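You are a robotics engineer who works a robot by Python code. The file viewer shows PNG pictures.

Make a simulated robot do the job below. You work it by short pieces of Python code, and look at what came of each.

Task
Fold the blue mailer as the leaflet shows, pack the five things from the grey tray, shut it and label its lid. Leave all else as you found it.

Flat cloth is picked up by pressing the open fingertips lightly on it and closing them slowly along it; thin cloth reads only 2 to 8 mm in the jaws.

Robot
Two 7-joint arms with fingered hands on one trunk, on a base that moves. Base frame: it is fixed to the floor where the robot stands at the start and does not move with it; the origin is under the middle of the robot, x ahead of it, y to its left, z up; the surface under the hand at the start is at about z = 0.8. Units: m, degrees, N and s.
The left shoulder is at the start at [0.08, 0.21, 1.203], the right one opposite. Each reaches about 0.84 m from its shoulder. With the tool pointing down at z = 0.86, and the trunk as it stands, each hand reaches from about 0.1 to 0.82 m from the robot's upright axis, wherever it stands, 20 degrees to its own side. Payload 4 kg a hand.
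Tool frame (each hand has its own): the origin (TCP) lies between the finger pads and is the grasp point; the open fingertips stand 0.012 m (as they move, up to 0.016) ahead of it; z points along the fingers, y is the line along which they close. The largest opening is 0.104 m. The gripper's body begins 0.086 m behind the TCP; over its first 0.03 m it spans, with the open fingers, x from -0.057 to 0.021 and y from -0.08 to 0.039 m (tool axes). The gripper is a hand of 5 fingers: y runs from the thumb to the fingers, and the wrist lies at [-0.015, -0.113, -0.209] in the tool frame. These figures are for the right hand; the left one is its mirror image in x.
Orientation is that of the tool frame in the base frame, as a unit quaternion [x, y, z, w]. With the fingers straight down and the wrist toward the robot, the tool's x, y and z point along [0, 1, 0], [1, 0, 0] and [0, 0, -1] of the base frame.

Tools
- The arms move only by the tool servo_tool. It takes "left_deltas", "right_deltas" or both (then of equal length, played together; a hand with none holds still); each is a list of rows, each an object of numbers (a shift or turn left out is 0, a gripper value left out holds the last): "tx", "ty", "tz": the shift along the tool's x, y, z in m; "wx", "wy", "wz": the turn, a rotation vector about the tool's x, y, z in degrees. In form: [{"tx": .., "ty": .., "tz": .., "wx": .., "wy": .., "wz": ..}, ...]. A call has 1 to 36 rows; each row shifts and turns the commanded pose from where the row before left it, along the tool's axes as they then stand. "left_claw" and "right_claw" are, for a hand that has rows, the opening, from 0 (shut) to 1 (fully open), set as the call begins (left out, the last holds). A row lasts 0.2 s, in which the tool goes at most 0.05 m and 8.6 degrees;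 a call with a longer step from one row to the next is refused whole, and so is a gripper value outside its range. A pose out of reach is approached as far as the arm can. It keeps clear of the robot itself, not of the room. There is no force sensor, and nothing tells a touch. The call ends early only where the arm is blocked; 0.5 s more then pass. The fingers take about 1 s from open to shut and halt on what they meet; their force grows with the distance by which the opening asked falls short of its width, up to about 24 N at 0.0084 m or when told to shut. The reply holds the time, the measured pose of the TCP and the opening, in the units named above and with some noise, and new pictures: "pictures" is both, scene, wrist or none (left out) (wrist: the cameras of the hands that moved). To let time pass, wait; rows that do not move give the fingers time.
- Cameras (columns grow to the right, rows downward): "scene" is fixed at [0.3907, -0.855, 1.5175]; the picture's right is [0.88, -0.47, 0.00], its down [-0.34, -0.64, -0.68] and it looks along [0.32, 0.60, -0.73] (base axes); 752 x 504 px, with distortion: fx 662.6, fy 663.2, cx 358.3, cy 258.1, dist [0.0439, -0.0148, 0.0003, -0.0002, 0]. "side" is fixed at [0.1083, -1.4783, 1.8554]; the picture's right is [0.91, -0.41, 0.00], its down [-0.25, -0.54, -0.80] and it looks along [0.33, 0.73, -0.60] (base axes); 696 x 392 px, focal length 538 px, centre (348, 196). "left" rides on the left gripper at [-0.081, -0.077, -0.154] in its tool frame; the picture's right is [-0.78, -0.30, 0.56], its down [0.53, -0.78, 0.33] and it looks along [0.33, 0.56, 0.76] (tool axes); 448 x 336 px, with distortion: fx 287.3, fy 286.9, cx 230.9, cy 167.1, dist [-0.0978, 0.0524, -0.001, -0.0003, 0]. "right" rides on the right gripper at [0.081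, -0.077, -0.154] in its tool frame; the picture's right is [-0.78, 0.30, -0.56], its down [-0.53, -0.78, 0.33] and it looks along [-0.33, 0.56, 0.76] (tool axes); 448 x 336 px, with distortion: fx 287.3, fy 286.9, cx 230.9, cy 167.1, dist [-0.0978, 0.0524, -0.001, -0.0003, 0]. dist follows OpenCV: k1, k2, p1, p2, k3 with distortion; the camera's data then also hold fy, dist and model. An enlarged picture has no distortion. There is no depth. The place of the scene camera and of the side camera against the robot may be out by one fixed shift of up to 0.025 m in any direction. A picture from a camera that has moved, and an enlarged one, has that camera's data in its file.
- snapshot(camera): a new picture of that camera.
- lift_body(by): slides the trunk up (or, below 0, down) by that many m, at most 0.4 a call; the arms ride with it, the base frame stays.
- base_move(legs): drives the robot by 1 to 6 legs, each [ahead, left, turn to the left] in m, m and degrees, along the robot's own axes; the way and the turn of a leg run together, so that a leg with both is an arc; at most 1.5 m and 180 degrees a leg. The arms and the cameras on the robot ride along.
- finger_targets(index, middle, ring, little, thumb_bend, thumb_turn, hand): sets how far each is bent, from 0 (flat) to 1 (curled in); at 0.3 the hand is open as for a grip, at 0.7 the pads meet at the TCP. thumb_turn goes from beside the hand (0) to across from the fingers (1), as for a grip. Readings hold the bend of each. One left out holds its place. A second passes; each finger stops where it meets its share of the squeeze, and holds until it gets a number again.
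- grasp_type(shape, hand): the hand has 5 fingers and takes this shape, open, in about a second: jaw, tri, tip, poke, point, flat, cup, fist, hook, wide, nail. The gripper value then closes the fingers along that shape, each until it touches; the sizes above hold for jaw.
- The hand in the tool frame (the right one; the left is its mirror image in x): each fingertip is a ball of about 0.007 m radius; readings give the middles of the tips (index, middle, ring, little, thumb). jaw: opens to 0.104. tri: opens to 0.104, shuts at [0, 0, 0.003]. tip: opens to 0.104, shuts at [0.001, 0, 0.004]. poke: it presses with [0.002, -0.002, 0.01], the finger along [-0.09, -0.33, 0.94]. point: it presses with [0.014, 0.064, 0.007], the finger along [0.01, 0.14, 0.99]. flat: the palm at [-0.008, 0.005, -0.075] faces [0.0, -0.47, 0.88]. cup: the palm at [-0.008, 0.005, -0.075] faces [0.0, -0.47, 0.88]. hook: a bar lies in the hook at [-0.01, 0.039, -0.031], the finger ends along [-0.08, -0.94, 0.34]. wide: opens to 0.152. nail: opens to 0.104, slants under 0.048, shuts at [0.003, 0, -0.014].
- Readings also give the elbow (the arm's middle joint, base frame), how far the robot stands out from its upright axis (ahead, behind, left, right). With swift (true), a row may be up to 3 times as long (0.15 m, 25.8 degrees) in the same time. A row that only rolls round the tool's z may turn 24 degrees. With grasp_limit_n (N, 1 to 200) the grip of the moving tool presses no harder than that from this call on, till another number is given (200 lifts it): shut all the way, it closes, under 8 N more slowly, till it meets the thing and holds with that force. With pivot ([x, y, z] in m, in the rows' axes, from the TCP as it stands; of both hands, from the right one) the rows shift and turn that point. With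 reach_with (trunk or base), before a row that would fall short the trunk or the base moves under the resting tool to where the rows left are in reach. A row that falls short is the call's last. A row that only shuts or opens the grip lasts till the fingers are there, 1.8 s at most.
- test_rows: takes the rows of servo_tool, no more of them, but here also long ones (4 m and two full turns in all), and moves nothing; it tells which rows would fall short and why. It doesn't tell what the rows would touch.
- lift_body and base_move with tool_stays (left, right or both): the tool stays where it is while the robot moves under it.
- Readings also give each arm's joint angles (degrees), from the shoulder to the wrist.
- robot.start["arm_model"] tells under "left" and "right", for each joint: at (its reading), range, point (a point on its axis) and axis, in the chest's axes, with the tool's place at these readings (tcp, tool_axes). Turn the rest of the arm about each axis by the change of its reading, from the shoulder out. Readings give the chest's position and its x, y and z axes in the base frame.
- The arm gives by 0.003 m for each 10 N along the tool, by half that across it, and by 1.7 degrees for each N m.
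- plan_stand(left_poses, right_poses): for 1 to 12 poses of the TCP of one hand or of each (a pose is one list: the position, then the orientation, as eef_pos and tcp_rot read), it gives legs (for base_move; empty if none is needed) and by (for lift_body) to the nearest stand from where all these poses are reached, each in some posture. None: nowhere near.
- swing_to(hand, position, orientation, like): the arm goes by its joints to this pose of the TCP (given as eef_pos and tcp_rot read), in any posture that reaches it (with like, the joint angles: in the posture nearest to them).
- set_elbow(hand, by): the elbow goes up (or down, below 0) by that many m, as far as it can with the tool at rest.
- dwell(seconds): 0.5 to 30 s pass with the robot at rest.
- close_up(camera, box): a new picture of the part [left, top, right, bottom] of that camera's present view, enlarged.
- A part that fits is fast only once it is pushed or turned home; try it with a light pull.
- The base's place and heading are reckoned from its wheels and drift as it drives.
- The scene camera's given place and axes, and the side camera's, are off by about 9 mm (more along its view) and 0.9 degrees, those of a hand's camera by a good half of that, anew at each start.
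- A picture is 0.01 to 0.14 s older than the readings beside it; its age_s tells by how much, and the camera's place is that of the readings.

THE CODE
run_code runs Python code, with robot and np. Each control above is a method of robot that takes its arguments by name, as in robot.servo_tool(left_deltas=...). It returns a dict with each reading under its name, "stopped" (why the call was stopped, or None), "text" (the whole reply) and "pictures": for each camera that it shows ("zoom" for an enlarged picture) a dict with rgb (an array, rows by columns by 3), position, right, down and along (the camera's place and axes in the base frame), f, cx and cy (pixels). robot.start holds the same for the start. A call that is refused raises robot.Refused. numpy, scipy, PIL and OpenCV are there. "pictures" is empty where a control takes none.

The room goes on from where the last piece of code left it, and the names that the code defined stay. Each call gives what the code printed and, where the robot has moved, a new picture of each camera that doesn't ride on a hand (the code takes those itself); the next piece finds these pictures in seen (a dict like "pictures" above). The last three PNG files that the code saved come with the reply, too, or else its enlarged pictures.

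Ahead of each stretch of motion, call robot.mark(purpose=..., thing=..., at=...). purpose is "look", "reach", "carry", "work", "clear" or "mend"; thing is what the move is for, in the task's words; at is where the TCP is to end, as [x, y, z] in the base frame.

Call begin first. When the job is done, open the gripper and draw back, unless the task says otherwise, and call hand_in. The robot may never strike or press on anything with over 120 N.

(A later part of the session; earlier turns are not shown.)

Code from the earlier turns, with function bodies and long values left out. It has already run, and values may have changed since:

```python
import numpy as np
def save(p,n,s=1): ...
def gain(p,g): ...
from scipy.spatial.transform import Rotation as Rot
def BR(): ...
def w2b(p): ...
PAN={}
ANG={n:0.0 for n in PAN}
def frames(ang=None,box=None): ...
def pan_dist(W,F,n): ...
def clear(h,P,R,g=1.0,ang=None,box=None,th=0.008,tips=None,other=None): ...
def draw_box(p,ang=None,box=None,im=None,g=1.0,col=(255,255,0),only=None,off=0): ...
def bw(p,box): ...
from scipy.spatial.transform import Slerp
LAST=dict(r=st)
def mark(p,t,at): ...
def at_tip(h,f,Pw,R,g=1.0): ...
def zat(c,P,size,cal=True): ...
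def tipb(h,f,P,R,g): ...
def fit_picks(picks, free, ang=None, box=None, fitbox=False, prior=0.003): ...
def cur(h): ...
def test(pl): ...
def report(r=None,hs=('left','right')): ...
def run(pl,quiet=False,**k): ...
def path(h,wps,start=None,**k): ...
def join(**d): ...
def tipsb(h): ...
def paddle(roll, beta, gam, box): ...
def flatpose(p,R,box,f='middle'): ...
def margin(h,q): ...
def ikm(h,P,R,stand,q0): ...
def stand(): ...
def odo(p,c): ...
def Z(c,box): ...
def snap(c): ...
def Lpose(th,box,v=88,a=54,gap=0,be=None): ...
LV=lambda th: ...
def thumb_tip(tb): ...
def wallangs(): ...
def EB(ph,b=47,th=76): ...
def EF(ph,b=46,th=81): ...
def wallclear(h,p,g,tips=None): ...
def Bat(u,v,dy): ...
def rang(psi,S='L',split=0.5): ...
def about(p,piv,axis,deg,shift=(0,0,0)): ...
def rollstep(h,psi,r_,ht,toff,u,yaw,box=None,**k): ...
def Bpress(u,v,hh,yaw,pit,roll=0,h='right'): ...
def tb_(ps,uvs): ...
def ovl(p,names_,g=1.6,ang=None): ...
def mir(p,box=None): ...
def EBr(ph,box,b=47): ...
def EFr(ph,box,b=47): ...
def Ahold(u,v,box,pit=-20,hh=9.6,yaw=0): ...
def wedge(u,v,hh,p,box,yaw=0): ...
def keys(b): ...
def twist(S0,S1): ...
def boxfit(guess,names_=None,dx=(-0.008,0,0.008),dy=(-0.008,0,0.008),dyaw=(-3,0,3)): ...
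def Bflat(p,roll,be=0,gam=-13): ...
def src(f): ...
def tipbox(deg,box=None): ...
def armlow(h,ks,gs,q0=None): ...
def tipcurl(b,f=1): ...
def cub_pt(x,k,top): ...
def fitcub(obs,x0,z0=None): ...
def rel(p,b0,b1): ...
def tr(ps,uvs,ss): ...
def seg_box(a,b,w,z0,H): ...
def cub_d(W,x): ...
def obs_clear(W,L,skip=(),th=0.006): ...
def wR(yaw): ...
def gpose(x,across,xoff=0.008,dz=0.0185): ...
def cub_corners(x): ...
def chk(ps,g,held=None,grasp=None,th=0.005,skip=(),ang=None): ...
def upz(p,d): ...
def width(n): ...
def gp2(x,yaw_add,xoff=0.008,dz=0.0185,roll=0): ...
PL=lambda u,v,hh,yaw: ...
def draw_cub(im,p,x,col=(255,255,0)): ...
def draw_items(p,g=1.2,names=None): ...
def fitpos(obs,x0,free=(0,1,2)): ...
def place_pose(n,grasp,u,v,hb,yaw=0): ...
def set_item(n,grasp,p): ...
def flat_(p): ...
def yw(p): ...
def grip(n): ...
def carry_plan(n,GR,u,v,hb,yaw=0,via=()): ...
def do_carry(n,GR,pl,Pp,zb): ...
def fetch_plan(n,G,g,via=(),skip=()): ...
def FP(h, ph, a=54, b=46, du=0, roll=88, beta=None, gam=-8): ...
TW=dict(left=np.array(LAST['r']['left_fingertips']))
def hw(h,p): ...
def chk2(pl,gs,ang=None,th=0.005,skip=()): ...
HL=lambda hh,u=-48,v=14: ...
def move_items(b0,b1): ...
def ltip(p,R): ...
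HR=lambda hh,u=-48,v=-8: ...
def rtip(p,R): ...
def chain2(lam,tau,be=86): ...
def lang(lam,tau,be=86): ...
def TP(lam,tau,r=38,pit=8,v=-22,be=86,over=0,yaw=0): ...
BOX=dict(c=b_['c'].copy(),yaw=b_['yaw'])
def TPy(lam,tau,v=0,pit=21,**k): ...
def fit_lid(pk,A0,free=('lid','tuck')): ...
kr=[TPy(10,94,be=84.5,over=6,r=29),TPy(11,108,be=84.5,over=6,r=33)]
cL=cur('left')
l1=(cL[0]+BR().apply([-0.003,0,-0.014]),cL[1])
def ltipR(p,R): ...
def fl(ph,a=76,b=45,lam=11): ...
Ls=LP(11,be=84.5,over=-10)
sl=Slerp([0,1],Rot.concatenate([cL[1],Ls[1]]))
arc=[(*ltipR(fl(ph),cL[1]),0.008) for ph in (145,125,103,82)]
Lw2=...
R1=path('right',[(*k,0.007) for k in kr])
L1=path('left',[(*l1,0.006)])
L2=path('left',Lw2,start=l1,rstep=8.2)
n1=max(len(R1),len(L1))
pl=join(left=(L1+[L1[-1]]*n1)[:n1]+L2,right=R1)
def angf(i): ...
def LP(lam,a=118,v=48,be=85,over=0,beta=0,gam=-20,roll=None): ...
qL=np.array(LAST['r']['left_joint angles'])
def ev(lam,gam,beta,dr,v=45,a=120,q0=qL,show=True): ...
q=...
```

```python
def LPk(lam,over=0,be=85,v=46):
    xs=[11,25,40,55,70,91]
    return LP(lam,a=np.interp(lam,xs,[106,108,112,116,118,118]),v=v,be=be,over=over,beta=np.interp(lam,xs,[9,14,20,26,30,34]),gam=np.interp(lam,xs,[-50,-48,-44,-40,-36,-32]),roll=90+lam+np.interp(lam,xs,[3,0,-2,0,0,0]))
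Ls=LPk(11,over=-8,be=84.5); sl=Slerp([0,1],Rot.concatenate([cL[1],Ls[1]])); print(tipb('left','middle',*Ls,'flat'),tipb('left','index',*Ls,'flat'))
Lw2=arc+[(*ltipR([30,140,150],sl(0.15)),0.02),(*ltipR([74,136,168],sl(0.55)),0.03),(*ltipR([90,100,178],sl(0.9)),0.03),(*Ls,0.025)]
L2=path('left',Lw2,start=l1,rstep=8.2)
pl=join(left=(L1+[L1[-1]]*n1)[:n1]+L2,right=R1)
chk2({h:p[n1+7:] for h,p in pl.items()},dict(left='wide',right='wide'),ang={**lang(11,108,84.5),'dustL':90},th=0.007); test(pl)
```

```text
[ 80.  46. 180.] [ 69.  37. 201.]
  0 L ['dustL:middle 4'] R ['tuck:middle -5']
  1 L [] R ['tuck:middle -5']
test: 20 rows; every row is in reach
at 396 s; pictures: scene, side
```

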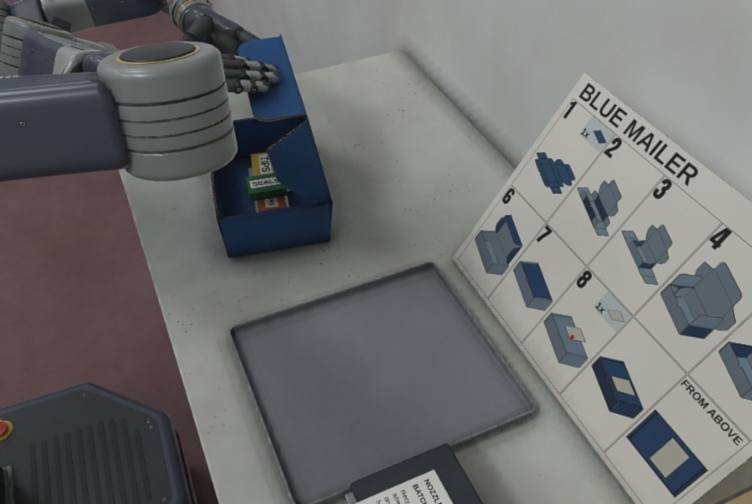

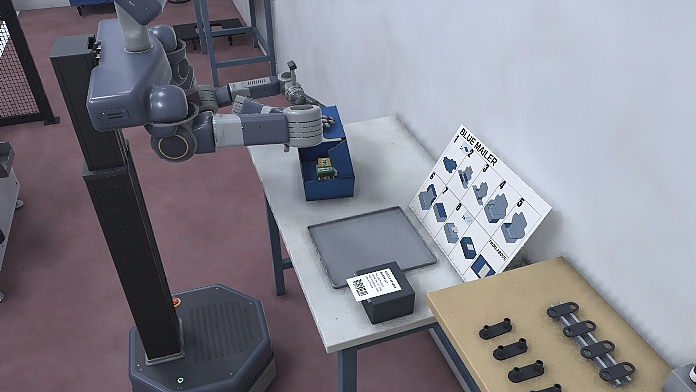

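```python
mark('work','tuck flap and left dust flap of the blue mailer',Ls[0]); r=run(pl); print(tipsb('left'),tipsb('right'))
f2=zat('side',bw([30,0,130],BOX),0.55); h1=snap('left'); h2=snap('right'); A={**lang(11,108,84.5),'dustL':88}
on=['tuck','lid','dustL','dustR','stripL','stripR']
save(draw_box(f2,A,g=1.5,only=on),'a.png',1.7); save(draw_box(h1,A,g=1.2,only=on),'b.png',2); save(draw_box(h2,A,g=1.2,only=on),'c.png',2)
```

```text
left P [ 0.6438 -0.0087  1.031 ] err [ 1.8 -2.8  2.7] [0.1 0.1 0.3] off [-1.   2.5 -0.4] open 0.1477 bend [0.0, 0.0, 0.0, 0.0, 0.27, 0.97] q [  28.   84.  -71.   47.  112. -102.    4.]
right P [ 0.5542 -0.0898  0.947 ] err [-2.1  1.7  2. ] [-0.2  0.1  0.6] off [ 1.7 -0.2 -0.4] open 0.1475 bend [0.0, 0.0, 0.0, 0.0, 0.27, 0.98] q [   7.   88. -109.  115.   24.  -90.  110.]
t 400.5 stopped None
[[ 79.  35. 204.]
 [ 84.  45. 182.]
 [ 84.  67. 176.]
 [ 82. 100. 181.]
 [-48. 117. 266.]] [[   3.   21.  205.]
 [  23.   -3.  206.]
 [  18.  -22.  206.]
 [   0.  -49.  208.]
 [-129.  -27.  125.]]
at 400 s; pictures: scene, side, a.png, b.png, c.png
```

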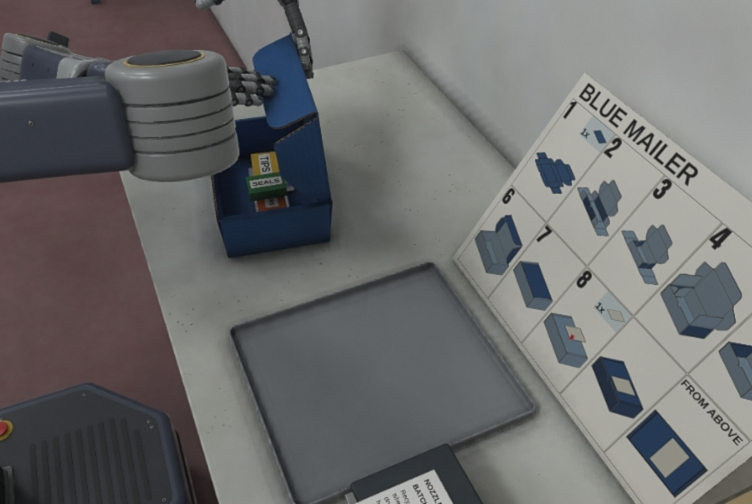

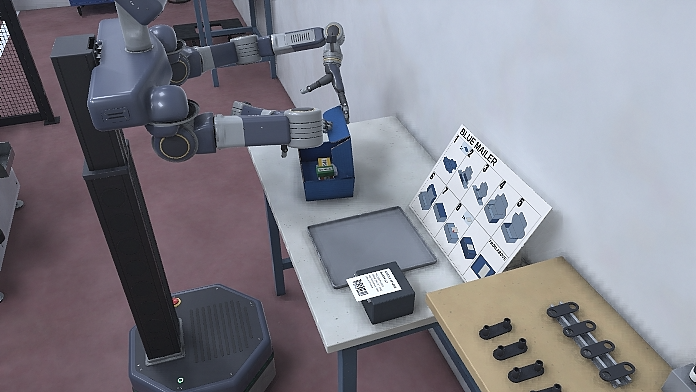

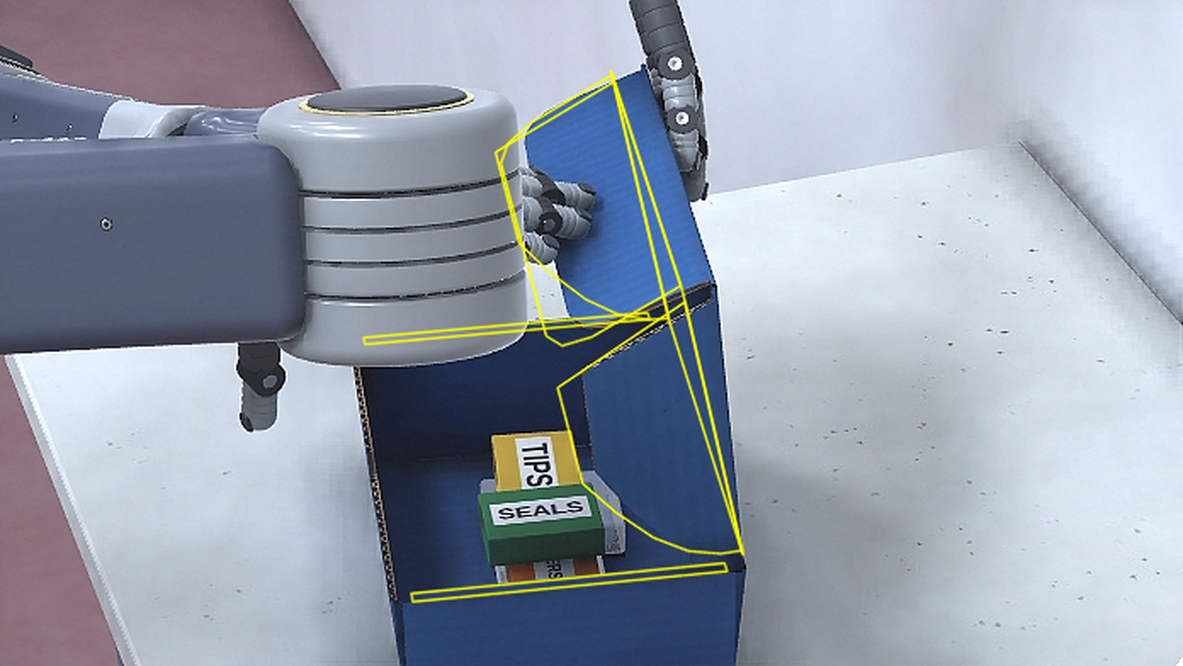

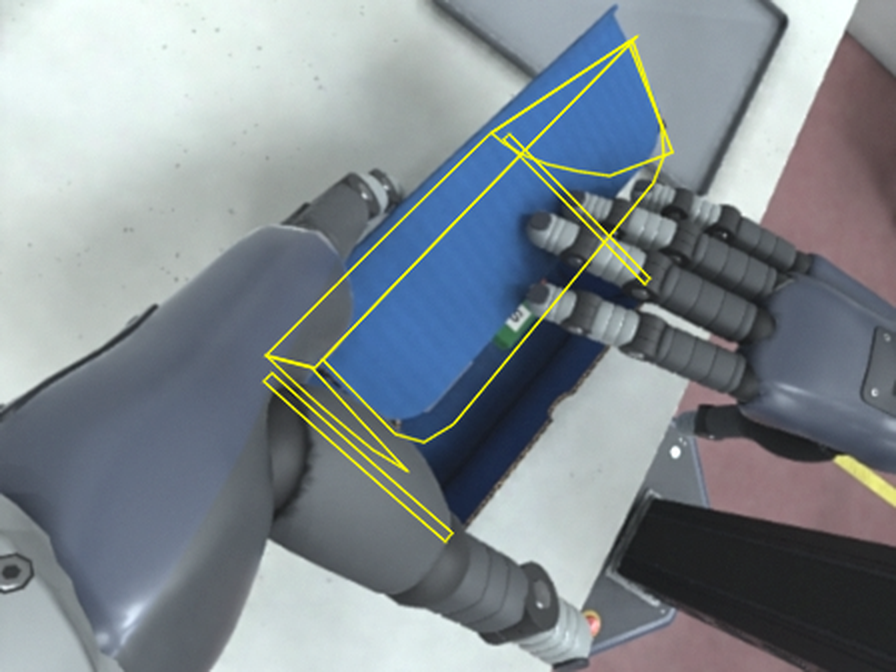

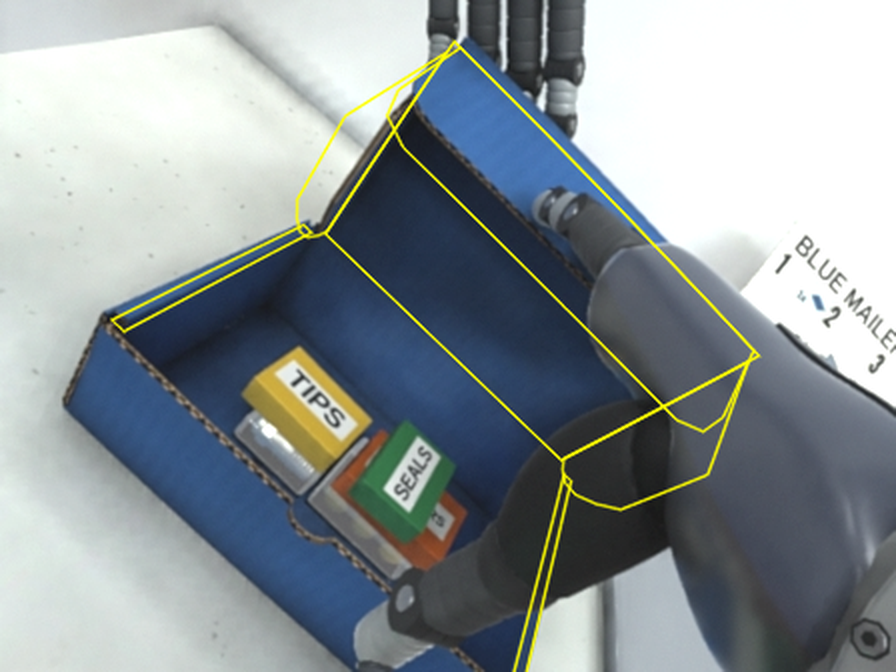

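```python
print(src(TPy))
report()
s1=Z('scene',[40,0,440,270]); save(gain(s1,1.5),'a.png',1.5)
f2=zat('side',bw([0,0,110],BOX),0.45); save(gain(f2,1.4),'b.png',1.7)
h1=snap('left'); h2=snap('right')
save(np.hstack([gain(h1,1.0),gain(h2,1.0)]),'c.png',1.7)
```

```text
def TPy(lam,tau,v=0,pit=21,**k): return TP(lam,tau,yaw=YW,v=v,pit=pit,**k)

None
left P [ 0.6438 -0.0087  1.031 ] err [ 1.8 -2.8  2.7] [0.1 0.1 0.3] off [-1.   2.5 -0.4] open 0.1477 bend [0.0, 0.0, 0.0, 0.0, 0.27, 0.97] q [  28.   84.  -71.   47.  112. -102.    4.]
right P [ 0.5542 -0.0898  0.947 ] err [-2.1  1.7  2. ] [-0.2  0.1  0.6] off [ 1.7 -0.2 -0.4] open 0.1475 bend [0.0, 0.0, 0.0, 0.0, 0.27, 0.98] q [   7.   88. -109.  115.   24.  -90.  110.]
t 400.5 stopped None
at 400 s; pictures: a.png, b.png, c.png
```

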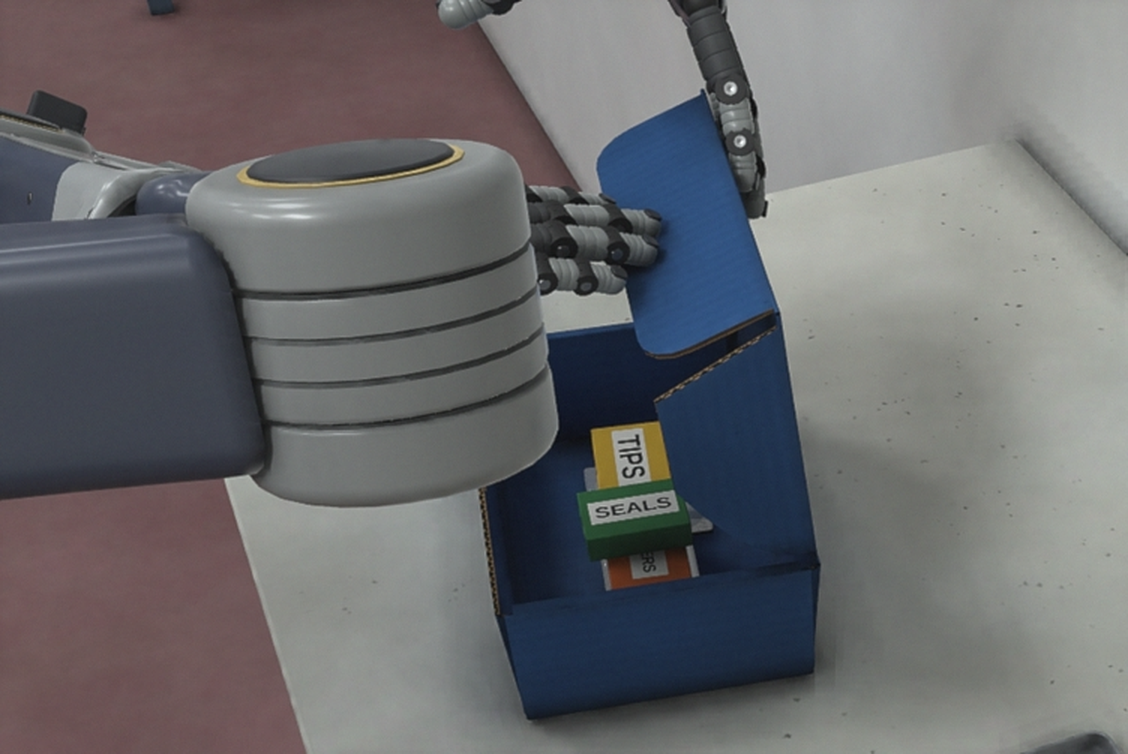

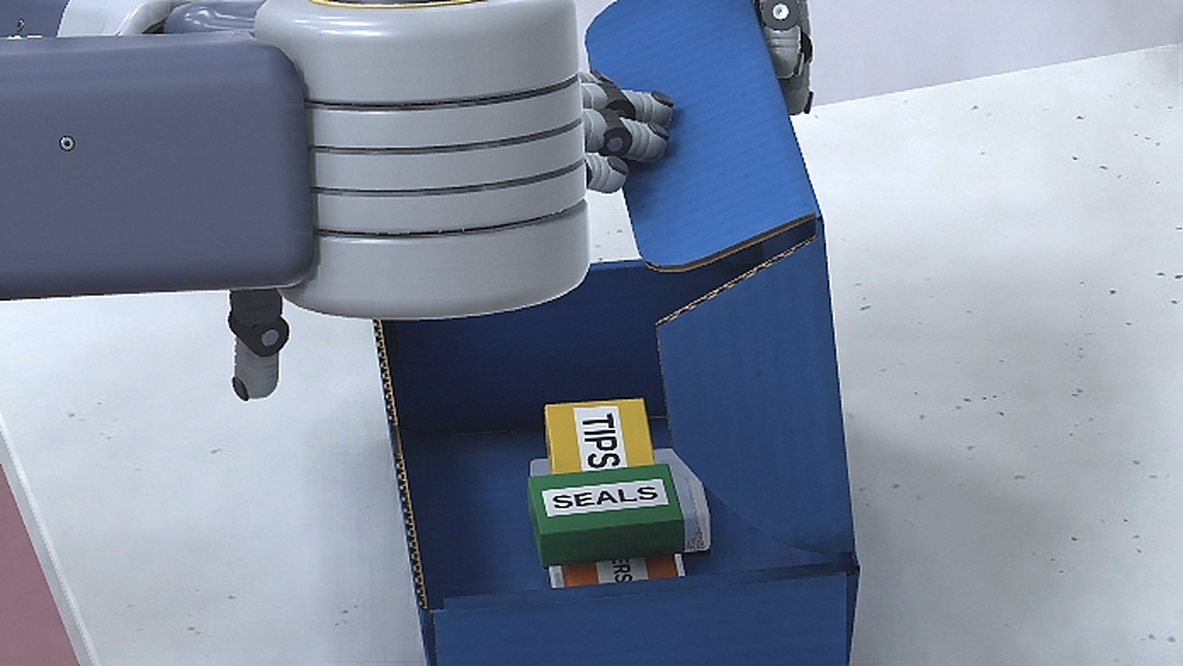

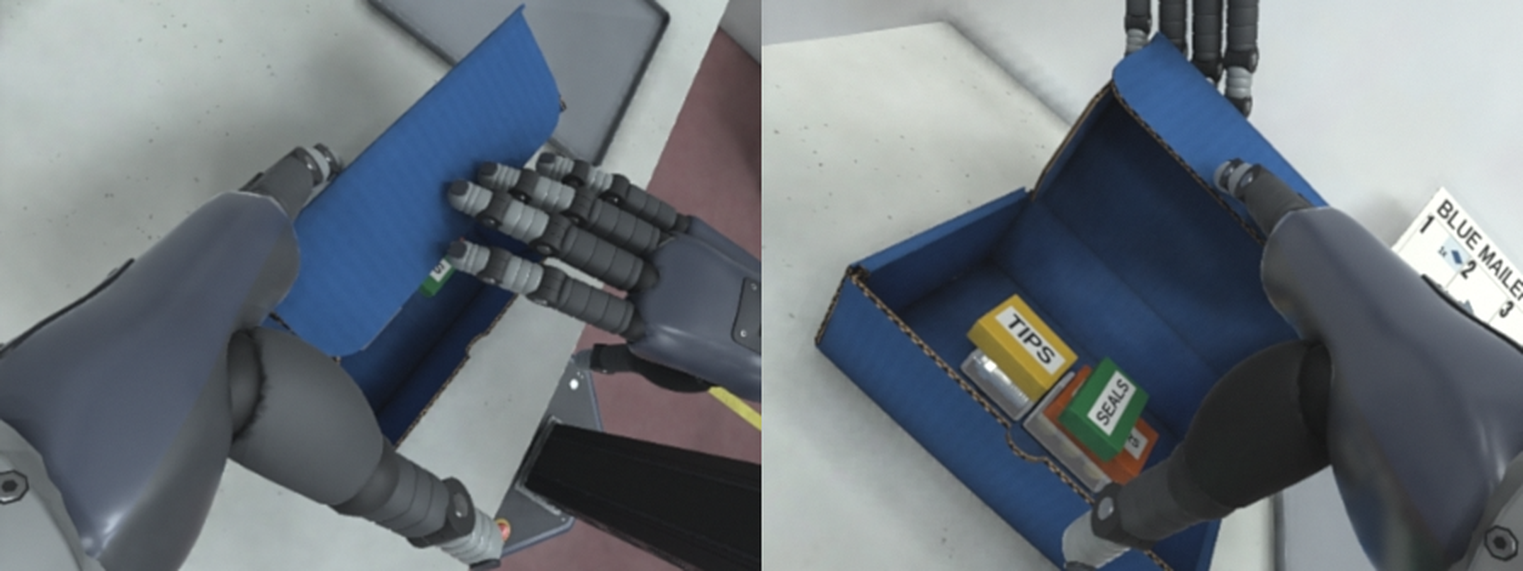

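```python
print(PAN['dustL']); print(PAN['tuck']); print(PAN['lid'])
A={**lang(5,114,84.5),'dustL':100}
hz=Z('right',[120,0,320,150])
im=gain(hz,1.8).copy()
for a,c in((90,(255,255,0)),(100,(0,255,0)),(110,(255,0,0)),(120,(255,0,255))):
    im=draw_box(hz,{**A,'dustL':a},im=im,col=c,only=['dustL'])
im=draw_box(hz,A,im=im,col=(255,255,255),only=['lid','tuck'])
save(np.hstack([gain(hz,1.8),im]),'a.png',1.7)
save(draw_box(f2,A,g=1.4,only=['lid','tuck','dustR','dustL','back','sideR','front']),'b.png',1.7)
```

```text
{'parent': 'lid', 'pt': array([0.   , 0.104, 0.   ]), 'axis': array([1., 0., 0.]), 'poly': array([[0.148, 0.104],
       [0.15 , 0.114],
       [0.157, 0.128],
       [0.17 , 0.142],
       [0.19 , 0.156],
       [0.21 , 0.167],
       [0.262, 0.167],
       [0.284, 0.104]])}
{'parent': 'lid', 'pt': array([0.29, 0.  , 0.  ]), 'axis': array([ 0., -1.,  0.]), 'poly': array([[ 0.29 , -0.1  ],
       [ 0.335, -0.1  ],
       [ 0.349, -0.094],
       [ 0.355, -0.08 ],
       [ 0.355,  0.08 ],
       [ 0.349,  0.094],
       [ 0.335,  0.1  ],
       [ 0.29 ,  0.1  ]])}
{'parent': 'back', 'pt': array([0.1455, 0.    , 0.    ]), 'axis': array([ 0., -1.,  0.]), 'poly': array([[ 0.1455, -0.104 ],
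       [ 0.29  , -0.104 ],
       [ 0.29  ,  0.104 ],
       [ 0.1455,  0.104 ]])}
at 400 s; pictures: a.png, b.png
```

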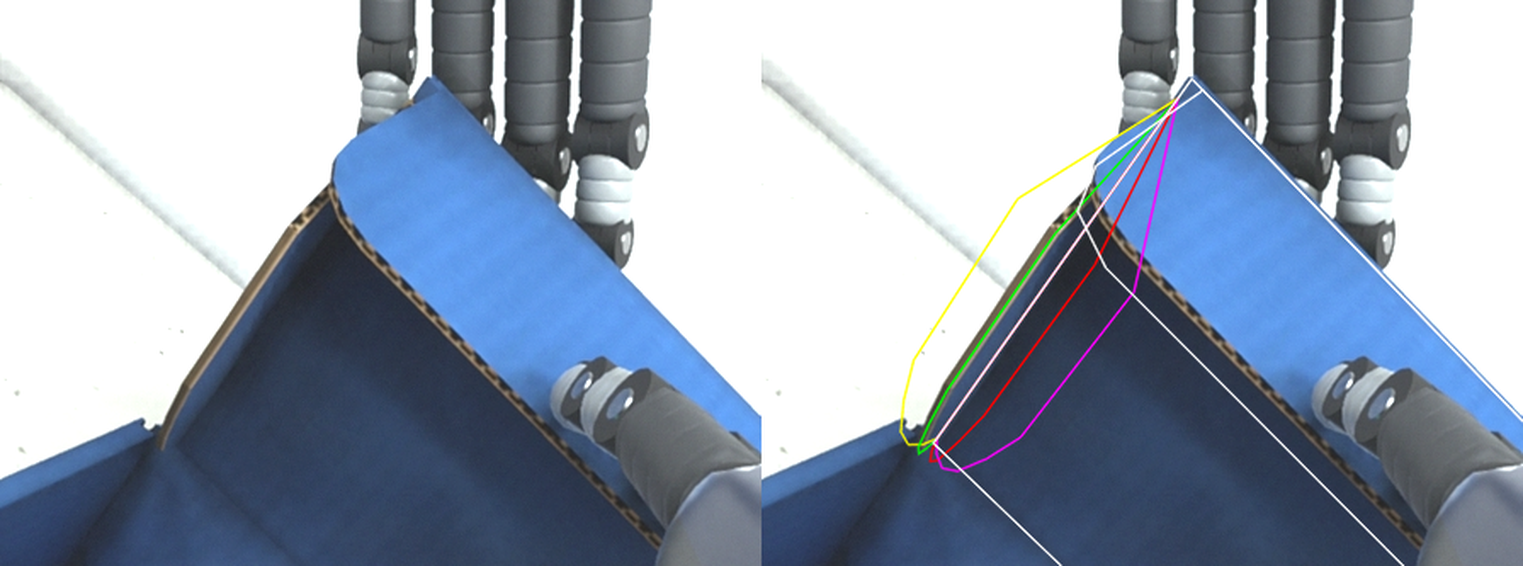

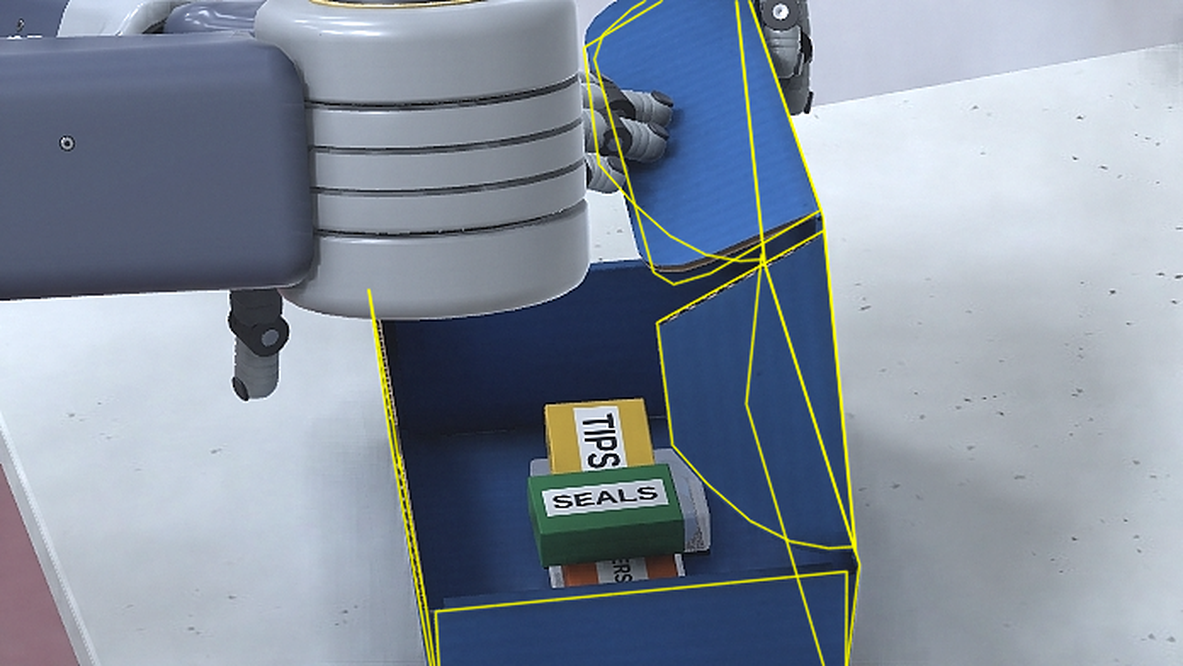

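```python
ANG.update(lang(5,109,84.5)); ANG['dustL']=99
def RPk(lam):
    xs=[11,20,30,45,60,70]
    return TPy(lam,np.interp(lam,xs,[108,108,107,105,104,103]),pit=np.interp(lam,xs,[21,19,16,12,9,8]),r=np.interp(lam,xs,[33,32,32,33,34,31]),be=np.interp(lam,xs,[84.5,85,86,86,86,86]),over=np.interp(lam,xs,[6,5,3.5,1.5,0.5,0]))
def LPc(lam,over=None):
    xs=[11,20,30,45,60,70]
    return LPk(lam,over=3 if over is None else over,be=np.interp(lam,xs,[84.5,85,86,86,86,86]))
ls=[8,11]+list(np.arange(14.5,71,3.5))
pl=dict(left=[LPc(11,-2.5),LPc(11,3)]+[LPc(l) for l in ls[2:]],right=[RPk(11),RPk(11)]+[RPk(l) for l in ls[2:]])
test(pl)
for i,l in enumerate(ls):
    print(l,'L',tipb('left','index',*pl['left'][i],'flat'),tipb('left','middle',*pl['left'][i],'flat'),'R',[tipb('right',f,*pl['right'][i],'flat') for f in('index','middle','little')], np.round(w2b(pl['right'][i][0]+pl['right'][i][1].apply(TW['right'][-1]))*1000))
chk2(pl,dict(left='wide',right='wide'),ang=lambda i:{**lang(ls[i],105,86)},th=0.006)
print(tipsb('left'),tipsb('right'))
```

```text
test: 19 rows; every row is in reach
8 L [ 64.  37. 200.] [ 74.  46. 179.] R [array([  5.,  17., 197.]), array([ 23.,  -0., 200.]), array([  3., -53., 207.])] [-127.  -27.  123.]
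11 L [ 58.  37. 199.] [ 69.  46. 178.] R [array([  5.,  17., 197.]), array([ 23.,  -0., 200.]), array([  3., -53., 207.])] [-127.  -27.  123.]
14.5 L [ 50.  37. 198.] [ 62.  46. 177.] R [array([ -2.,  17., 194.]), array([ 15.,   0., 197.]), array([ -5., -53., 204.])] [-136.  -28.  121.]
18.0 L [ 42.  37. 196.] [ 54.  46. 176.] R [array([-10.,  17., 191.]), array([  8.,  -0., 194.]), array([-13., -53., 201.])] [-144.  -28.  120.]
21.5 L [ 34.  38. 195.] [ 47.  46. 175.] R [array([-18.,  17., 187.]), array([ -0.,  -0., 189.]), array([-20., -53., 198.])] [-153.  -28.  118.]
25.0 L [ 26.  38. 192.] [ 40.  46. 173.] R [array([-26.,  17., 182.]), array([ -8.,   0., 185.]), array([-28., -53., 194.])] [-162.  -29.  117.]
28.5 L [ 18.  38. 190.] [ 32.  46. 171.] R [array([-34.,  17., 178.]), array([-16.,   0., 180.]), array([-36., -53., 189.])] [-171.  -29.  114.]
32.0 L [ 10.  39. 187.] [ 25.  46. 168.] R [array([-41.,  17., 172.]), array([-23.,  -0., 174.]), array([-43., -53., 184.])] [-179.  -29.  112.]
35.5 L [  2.  39. 183.] [ 19.  46. 165.] R [array([-48.,  17., 166.]), array([-30.,   0., 168.]), array([-49., -53., 179.])] [-187.  -29.  108.]
39.0 L [ -5.  40. 179.] [ 12.  46. 162.] R [array([-54.,  17., 160.]), array([-36.,  -0., 162.]), array([-55., -53., 173.])] [-194.  -30.  104.]
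42.5 L [-12.  40. 175.] [  6.  46. 158.] R [array([-60.,  17., 153.]), array([-42.,   0., 155.]), array([-61., -53., 166.])] [-201.  -30.  100.]
46.0 L [-19.  41. 170.] [  0.  46. 154.] R [array([-65.,  17., 146.]), array([-47.,  -0., 147.]), array([-66., -52., 160.])] [-207.  -30.   95.]
49.5 L [-26.  41. 164.] [ -6.  46. 150.] R [array([-70.,  17., 138.]), array([-52.,   0., 140.]), array([-71., -52., 152.])] [-213.  -30.   89.]
53.0 L [-32.  41. 158.] [-11.  46. 145.] R [array([-74.,  17., 130.]), array([-56.,   0., 131.]), array([-75., -52., 144.])] [-218.  -31.   83.]
56.5 L [-37.  42. 152.] [-16.  46. 140.] R [array([-78.,  17., 122.]), array([-60.,   0., 123.]), array([-79., -52., 136.])] [-222.  -31.   76.]
60.0 L [-43.  42. 145.] [-20.  46. 134.] R [array([-81.,  17., 114.]), array([-63.,   0., 114.]), array([-82., -52., 128.])] [-226.  -31.   70.]
63.5 L [-47.  43. 138.] [-24.  46. 128.] R [array([-84.,  17., 106.]), array([-66.,  -0., 107.]), array([-84., -52., 121.])] [-228.  -31.   63.]
67.0 L [-51.  43. 130.] [-28.  46. 121.] R [array([-86.,  17.,  98.]), array([-68.,   0.,  99.]), array([-86., -52., 113.])] [-231.  -31.   56.]
70.5 L [-55.  44. 122.] [-31.  46. 115.] R [array([-87.,  17.,  90.]), array([-69.,   0.,  91.]), array([-87., -52., 105.])] [-232.  -31.   49.]
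  0 L ['lid:index -3', 'tuck:index -2', 'dustL:little 2'] R ['tuck:middle -8']
  1 L ['lid:index -1', 'tuck:index 0', 'dustL:little 3'] R ['tuck:middle -8']
  2 L ['lid:index -1', 'tuck:index 0', 'dustL:little 3'] R ['tuck:middle -7']
  3 L ['lid:index -2', 'tuck:index 0', 'dustL:little 3'] R ['tuck:middle -7']
  4 L ['lid:index -2', 'tuck:index 1', 'dustL:little 3'] R ['tuck:middle -7']
  5 L ['lid:index -2', 'tuck:index 1', 'dustL:little 2'] R ['tuck:middle -6']
  6 L ['lid:index -3', 'tuck:index 1', 'dustL:little 2'] R ['tuck:middle -5']
  7 L ['lid:index -3', 'tuck:index 0', 'dustL:little 2'] R ['tuck:middle -4']
  8 L ['lid:index -3', 'tuck:index 0', 'dustL:little 3'] R ['tuck:middle -3']
  10 L ['lid:index -3', 'tuck:index 0', 'dustL:little 4'] R ['tuck:middle -2']
  11 L ['lid:index -3', 'tuck:index -0', 'dustL:little 4'] R ['tuck:middle -2']
  12 L ['lid:index -3', 'tuck:index -0', 'dustL:little 5'] R ['tuck:middle_nail -2']
  13 L ['lid:index -3', 'tuck:index -1'] R ['tuck:middle_nail -2']
  15 L ['lid:index -3', 'tuck:index -2'] R ['tuck:middle_nail -2']
  18 L ['lid:middle -3', 'tuck:index -2'] R ['tuck:middle_nail -2']
[[ 79.  35. 204.]
 [ 84.  45. 182.]
 [ 84.  67. 176.]
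 [ 82. 100. 181.]
 [-48. 117. 266.]] [[   3.   21.  205.]
 [  23.   -3.  206.]
 [  18.  -22.  206.]
 [   0.  -49.  208.]
 [-129.  -27.  125.]]
at 400 s; pictures: scene, side
```

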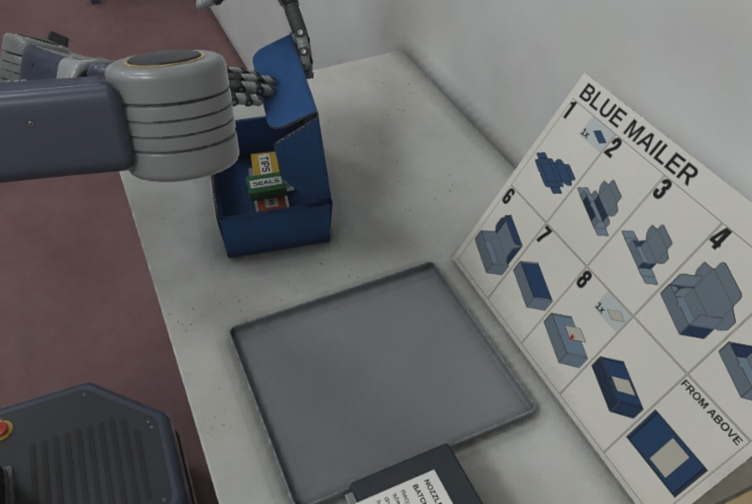

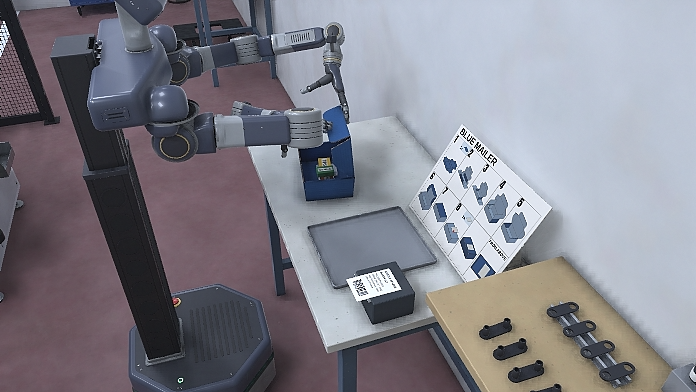

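```python
CL=pl; CLs=ls
mark('work','mailer lid',CL['left'][7][0])
r=run({h:CL[h][:8] for h in CL})
print(tipsb('left'),tipsb('right'))
A={**lang(31,107,86),'dustL':99}
s1=Z('scene',[120,20,420,270]); f2=zat('side',bw([0,0,100],BOX),0.42)
save(gain(s1,1.6),'a.png',1.5); save(draw_box(f2,A,g=1.4,only=['lid','tuck','dustR','back','sideR','front']),'b.png',1.7)
h1=snap('left'); h2=snap('right'); save(np.hstack([gain(h1,1.2),gain(h2,1.3)]),'c.png',1.7)
```

```text
left P [0.5892 0.0146 0.9982] err [-0.4 -4.   0. ] [ 0.  -0.3  0.2] off [-1.   2.5 -0.4] open 0.1495 bend [0.0, 0.0, 0.0, 0.0, 0.27, 0.97] q [ 43.  77. -72.  72. 109. -94.   0.]
right P [ 0.5052 -0.0806  0.9294] err [-1.7 -0.4  1.3] [-0.  -0.6  0.4] off [ 1.7 -0.2 -0.4] open 0.1475 bend [0.0, 0.0, 0.0, 0.0, 0.27, 0.98] q [   2.   85. -108.  118.   27.  -97.  113.]
t 402.6 stopped None
[[  19.   34.  190.]
 [  29.   42.  171.]
 [  36.   65.  163.]
 [  32.   97.  168.]
 [-109.  132.  223.]] [[ -42.   19.  181.]
 [ -27.    8.  177.]
 [ -26.  -24.  180.]
 [ -45.  -51.  185.]
 [-181.  -30.  112.]]
at 403 s; pictures: scene, side, a.png, b.png, c.png
```

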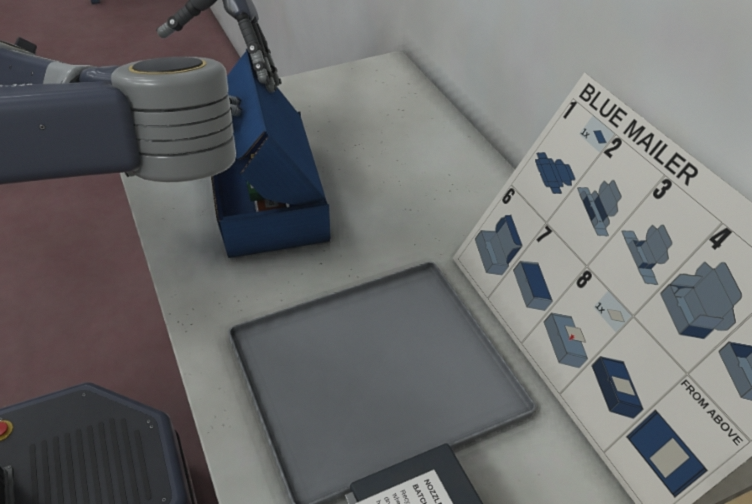

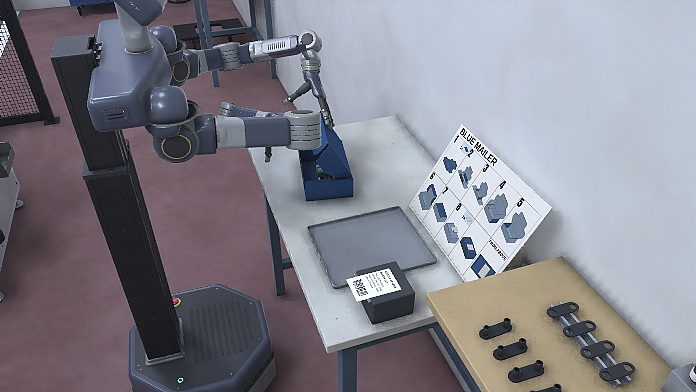

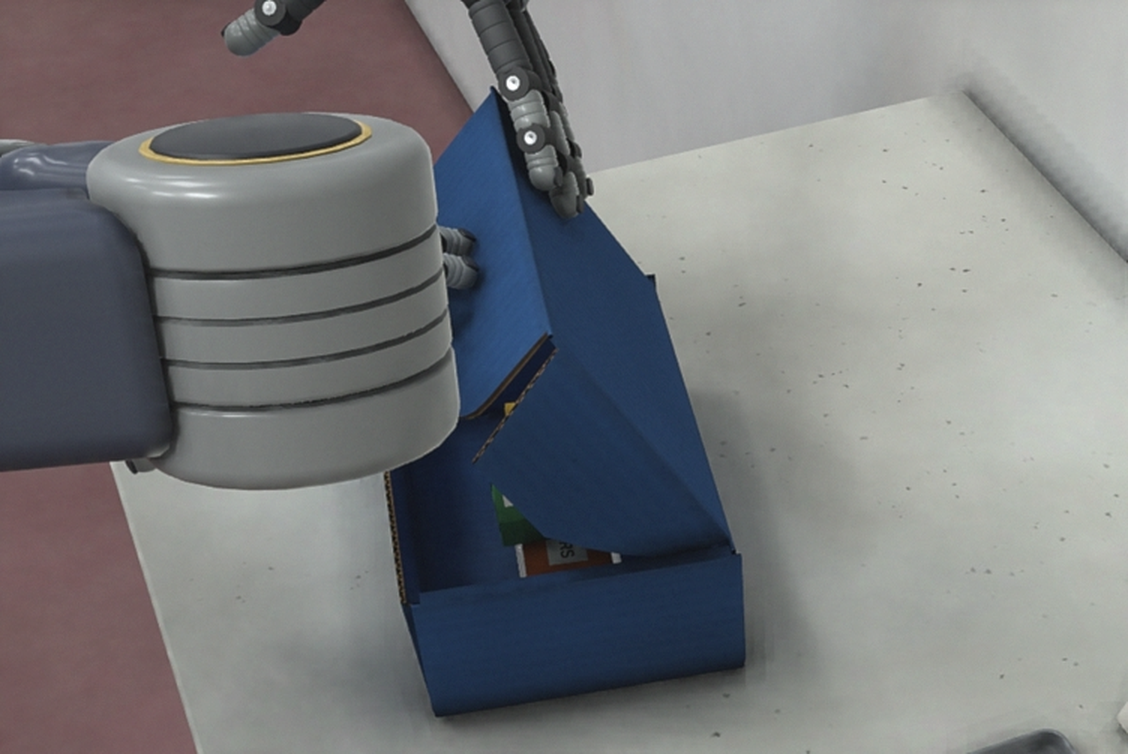

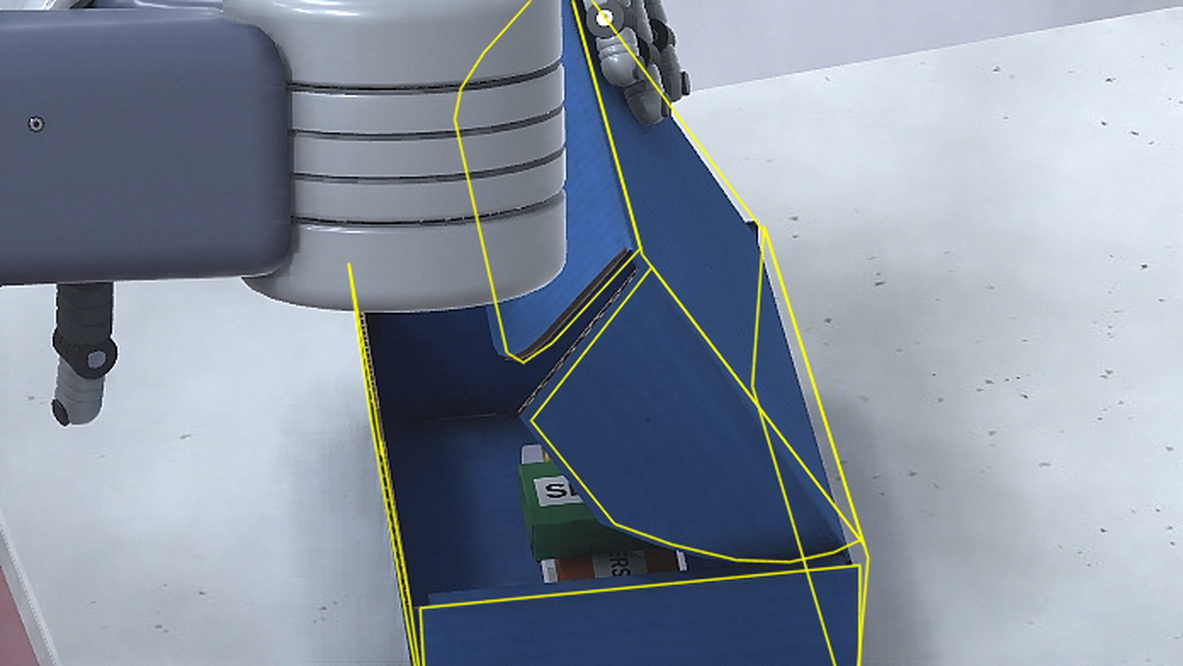

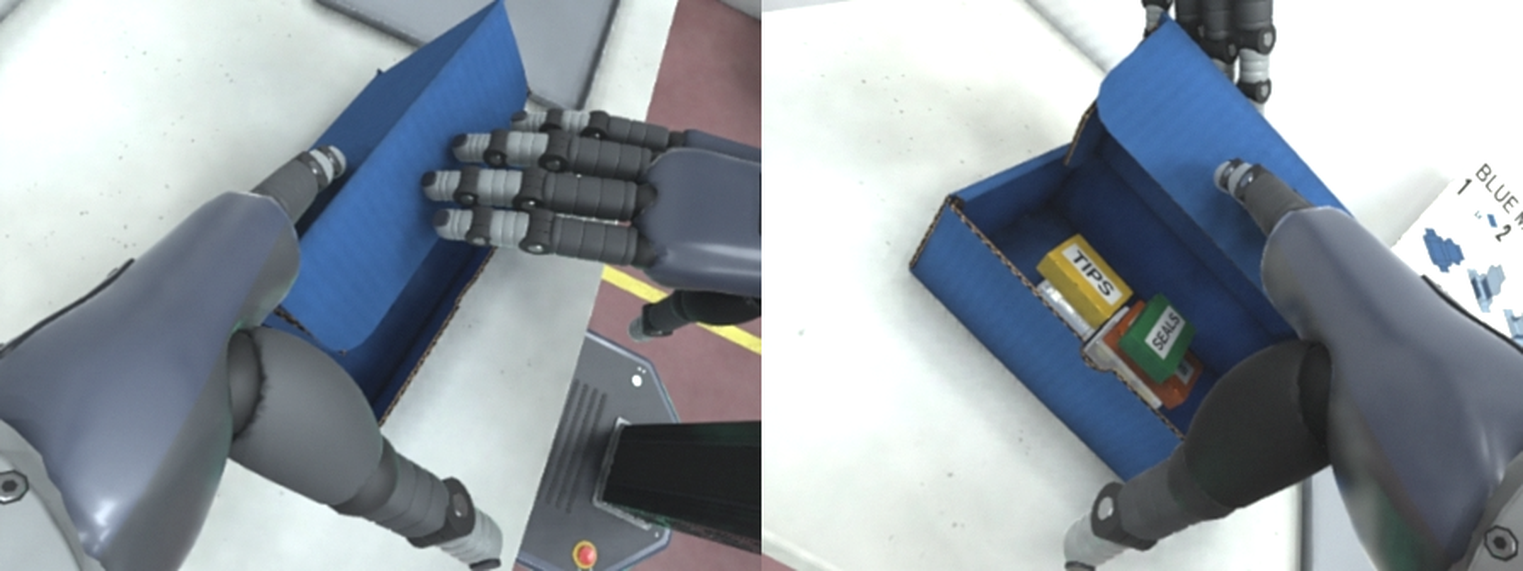

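```python
k=1.7
pk=[(f2,(633/k,246/k),'lid',(290,-104),None),(f2,(521/k,411/k),'dustR',(262,-167),None),
    (f2,(859/k,566/k),'sideR',(75.5,-186.5),None),
    (f2,(488/k,312/k),'tuck',(355,-80),(355,80)),
    (h1,(503/k,1/k),'lid',(290,-104),None),(h1,(400/k,293/k),'tuck',(355,-80),(355,80)),
    (h2,(1165/k-448,14/k),'lid',(290,104),None),(h2,(1180/k-448,204/k),'tuck',(355,-80),(355,80)),
    (f2,(749/k,223/k),'back',(145.5,104),None)]
a,_=fit_picks(pk,['back','lid','tuck','dustR'],{**A,'back':90,'lid':31}); print(a['lid']+a['back']-90)
z1=zat('scene',bw([45,-108,75],BOX),0.16); z2=zat('side',bw([45,-108,75],BOX),0.3)
save(gain(z1,2.6),'a.png',1.4); save(draw_box(f2,a,g=1.4,only=['lid','tuck','dustR','back','sideR','front']),'b.png',1.7)
save(np.hstack([draw_box(h1,a,only=['lid','tuck','front']),draw_box(h2,a,only=['lid','tuck','front','dustL','sideL'])]),'c.png',1.7)
```

```text
{'back': 90.5, 'lid': 28.9, 'tuck': 108.0, 'dustR': 84.4} res [ 0.5 -0.6 -0.7 -0.7  0.1 -0.2  0.2  0.2  0.3 -0.9 -0.3 -1.8  2.3  1.1 -0.   0.2 -0.   0.9 -0.1 -2.9 -4.6] 
29.364800099738403
at 403 s; pictures: a.png, b.png, c.png
```

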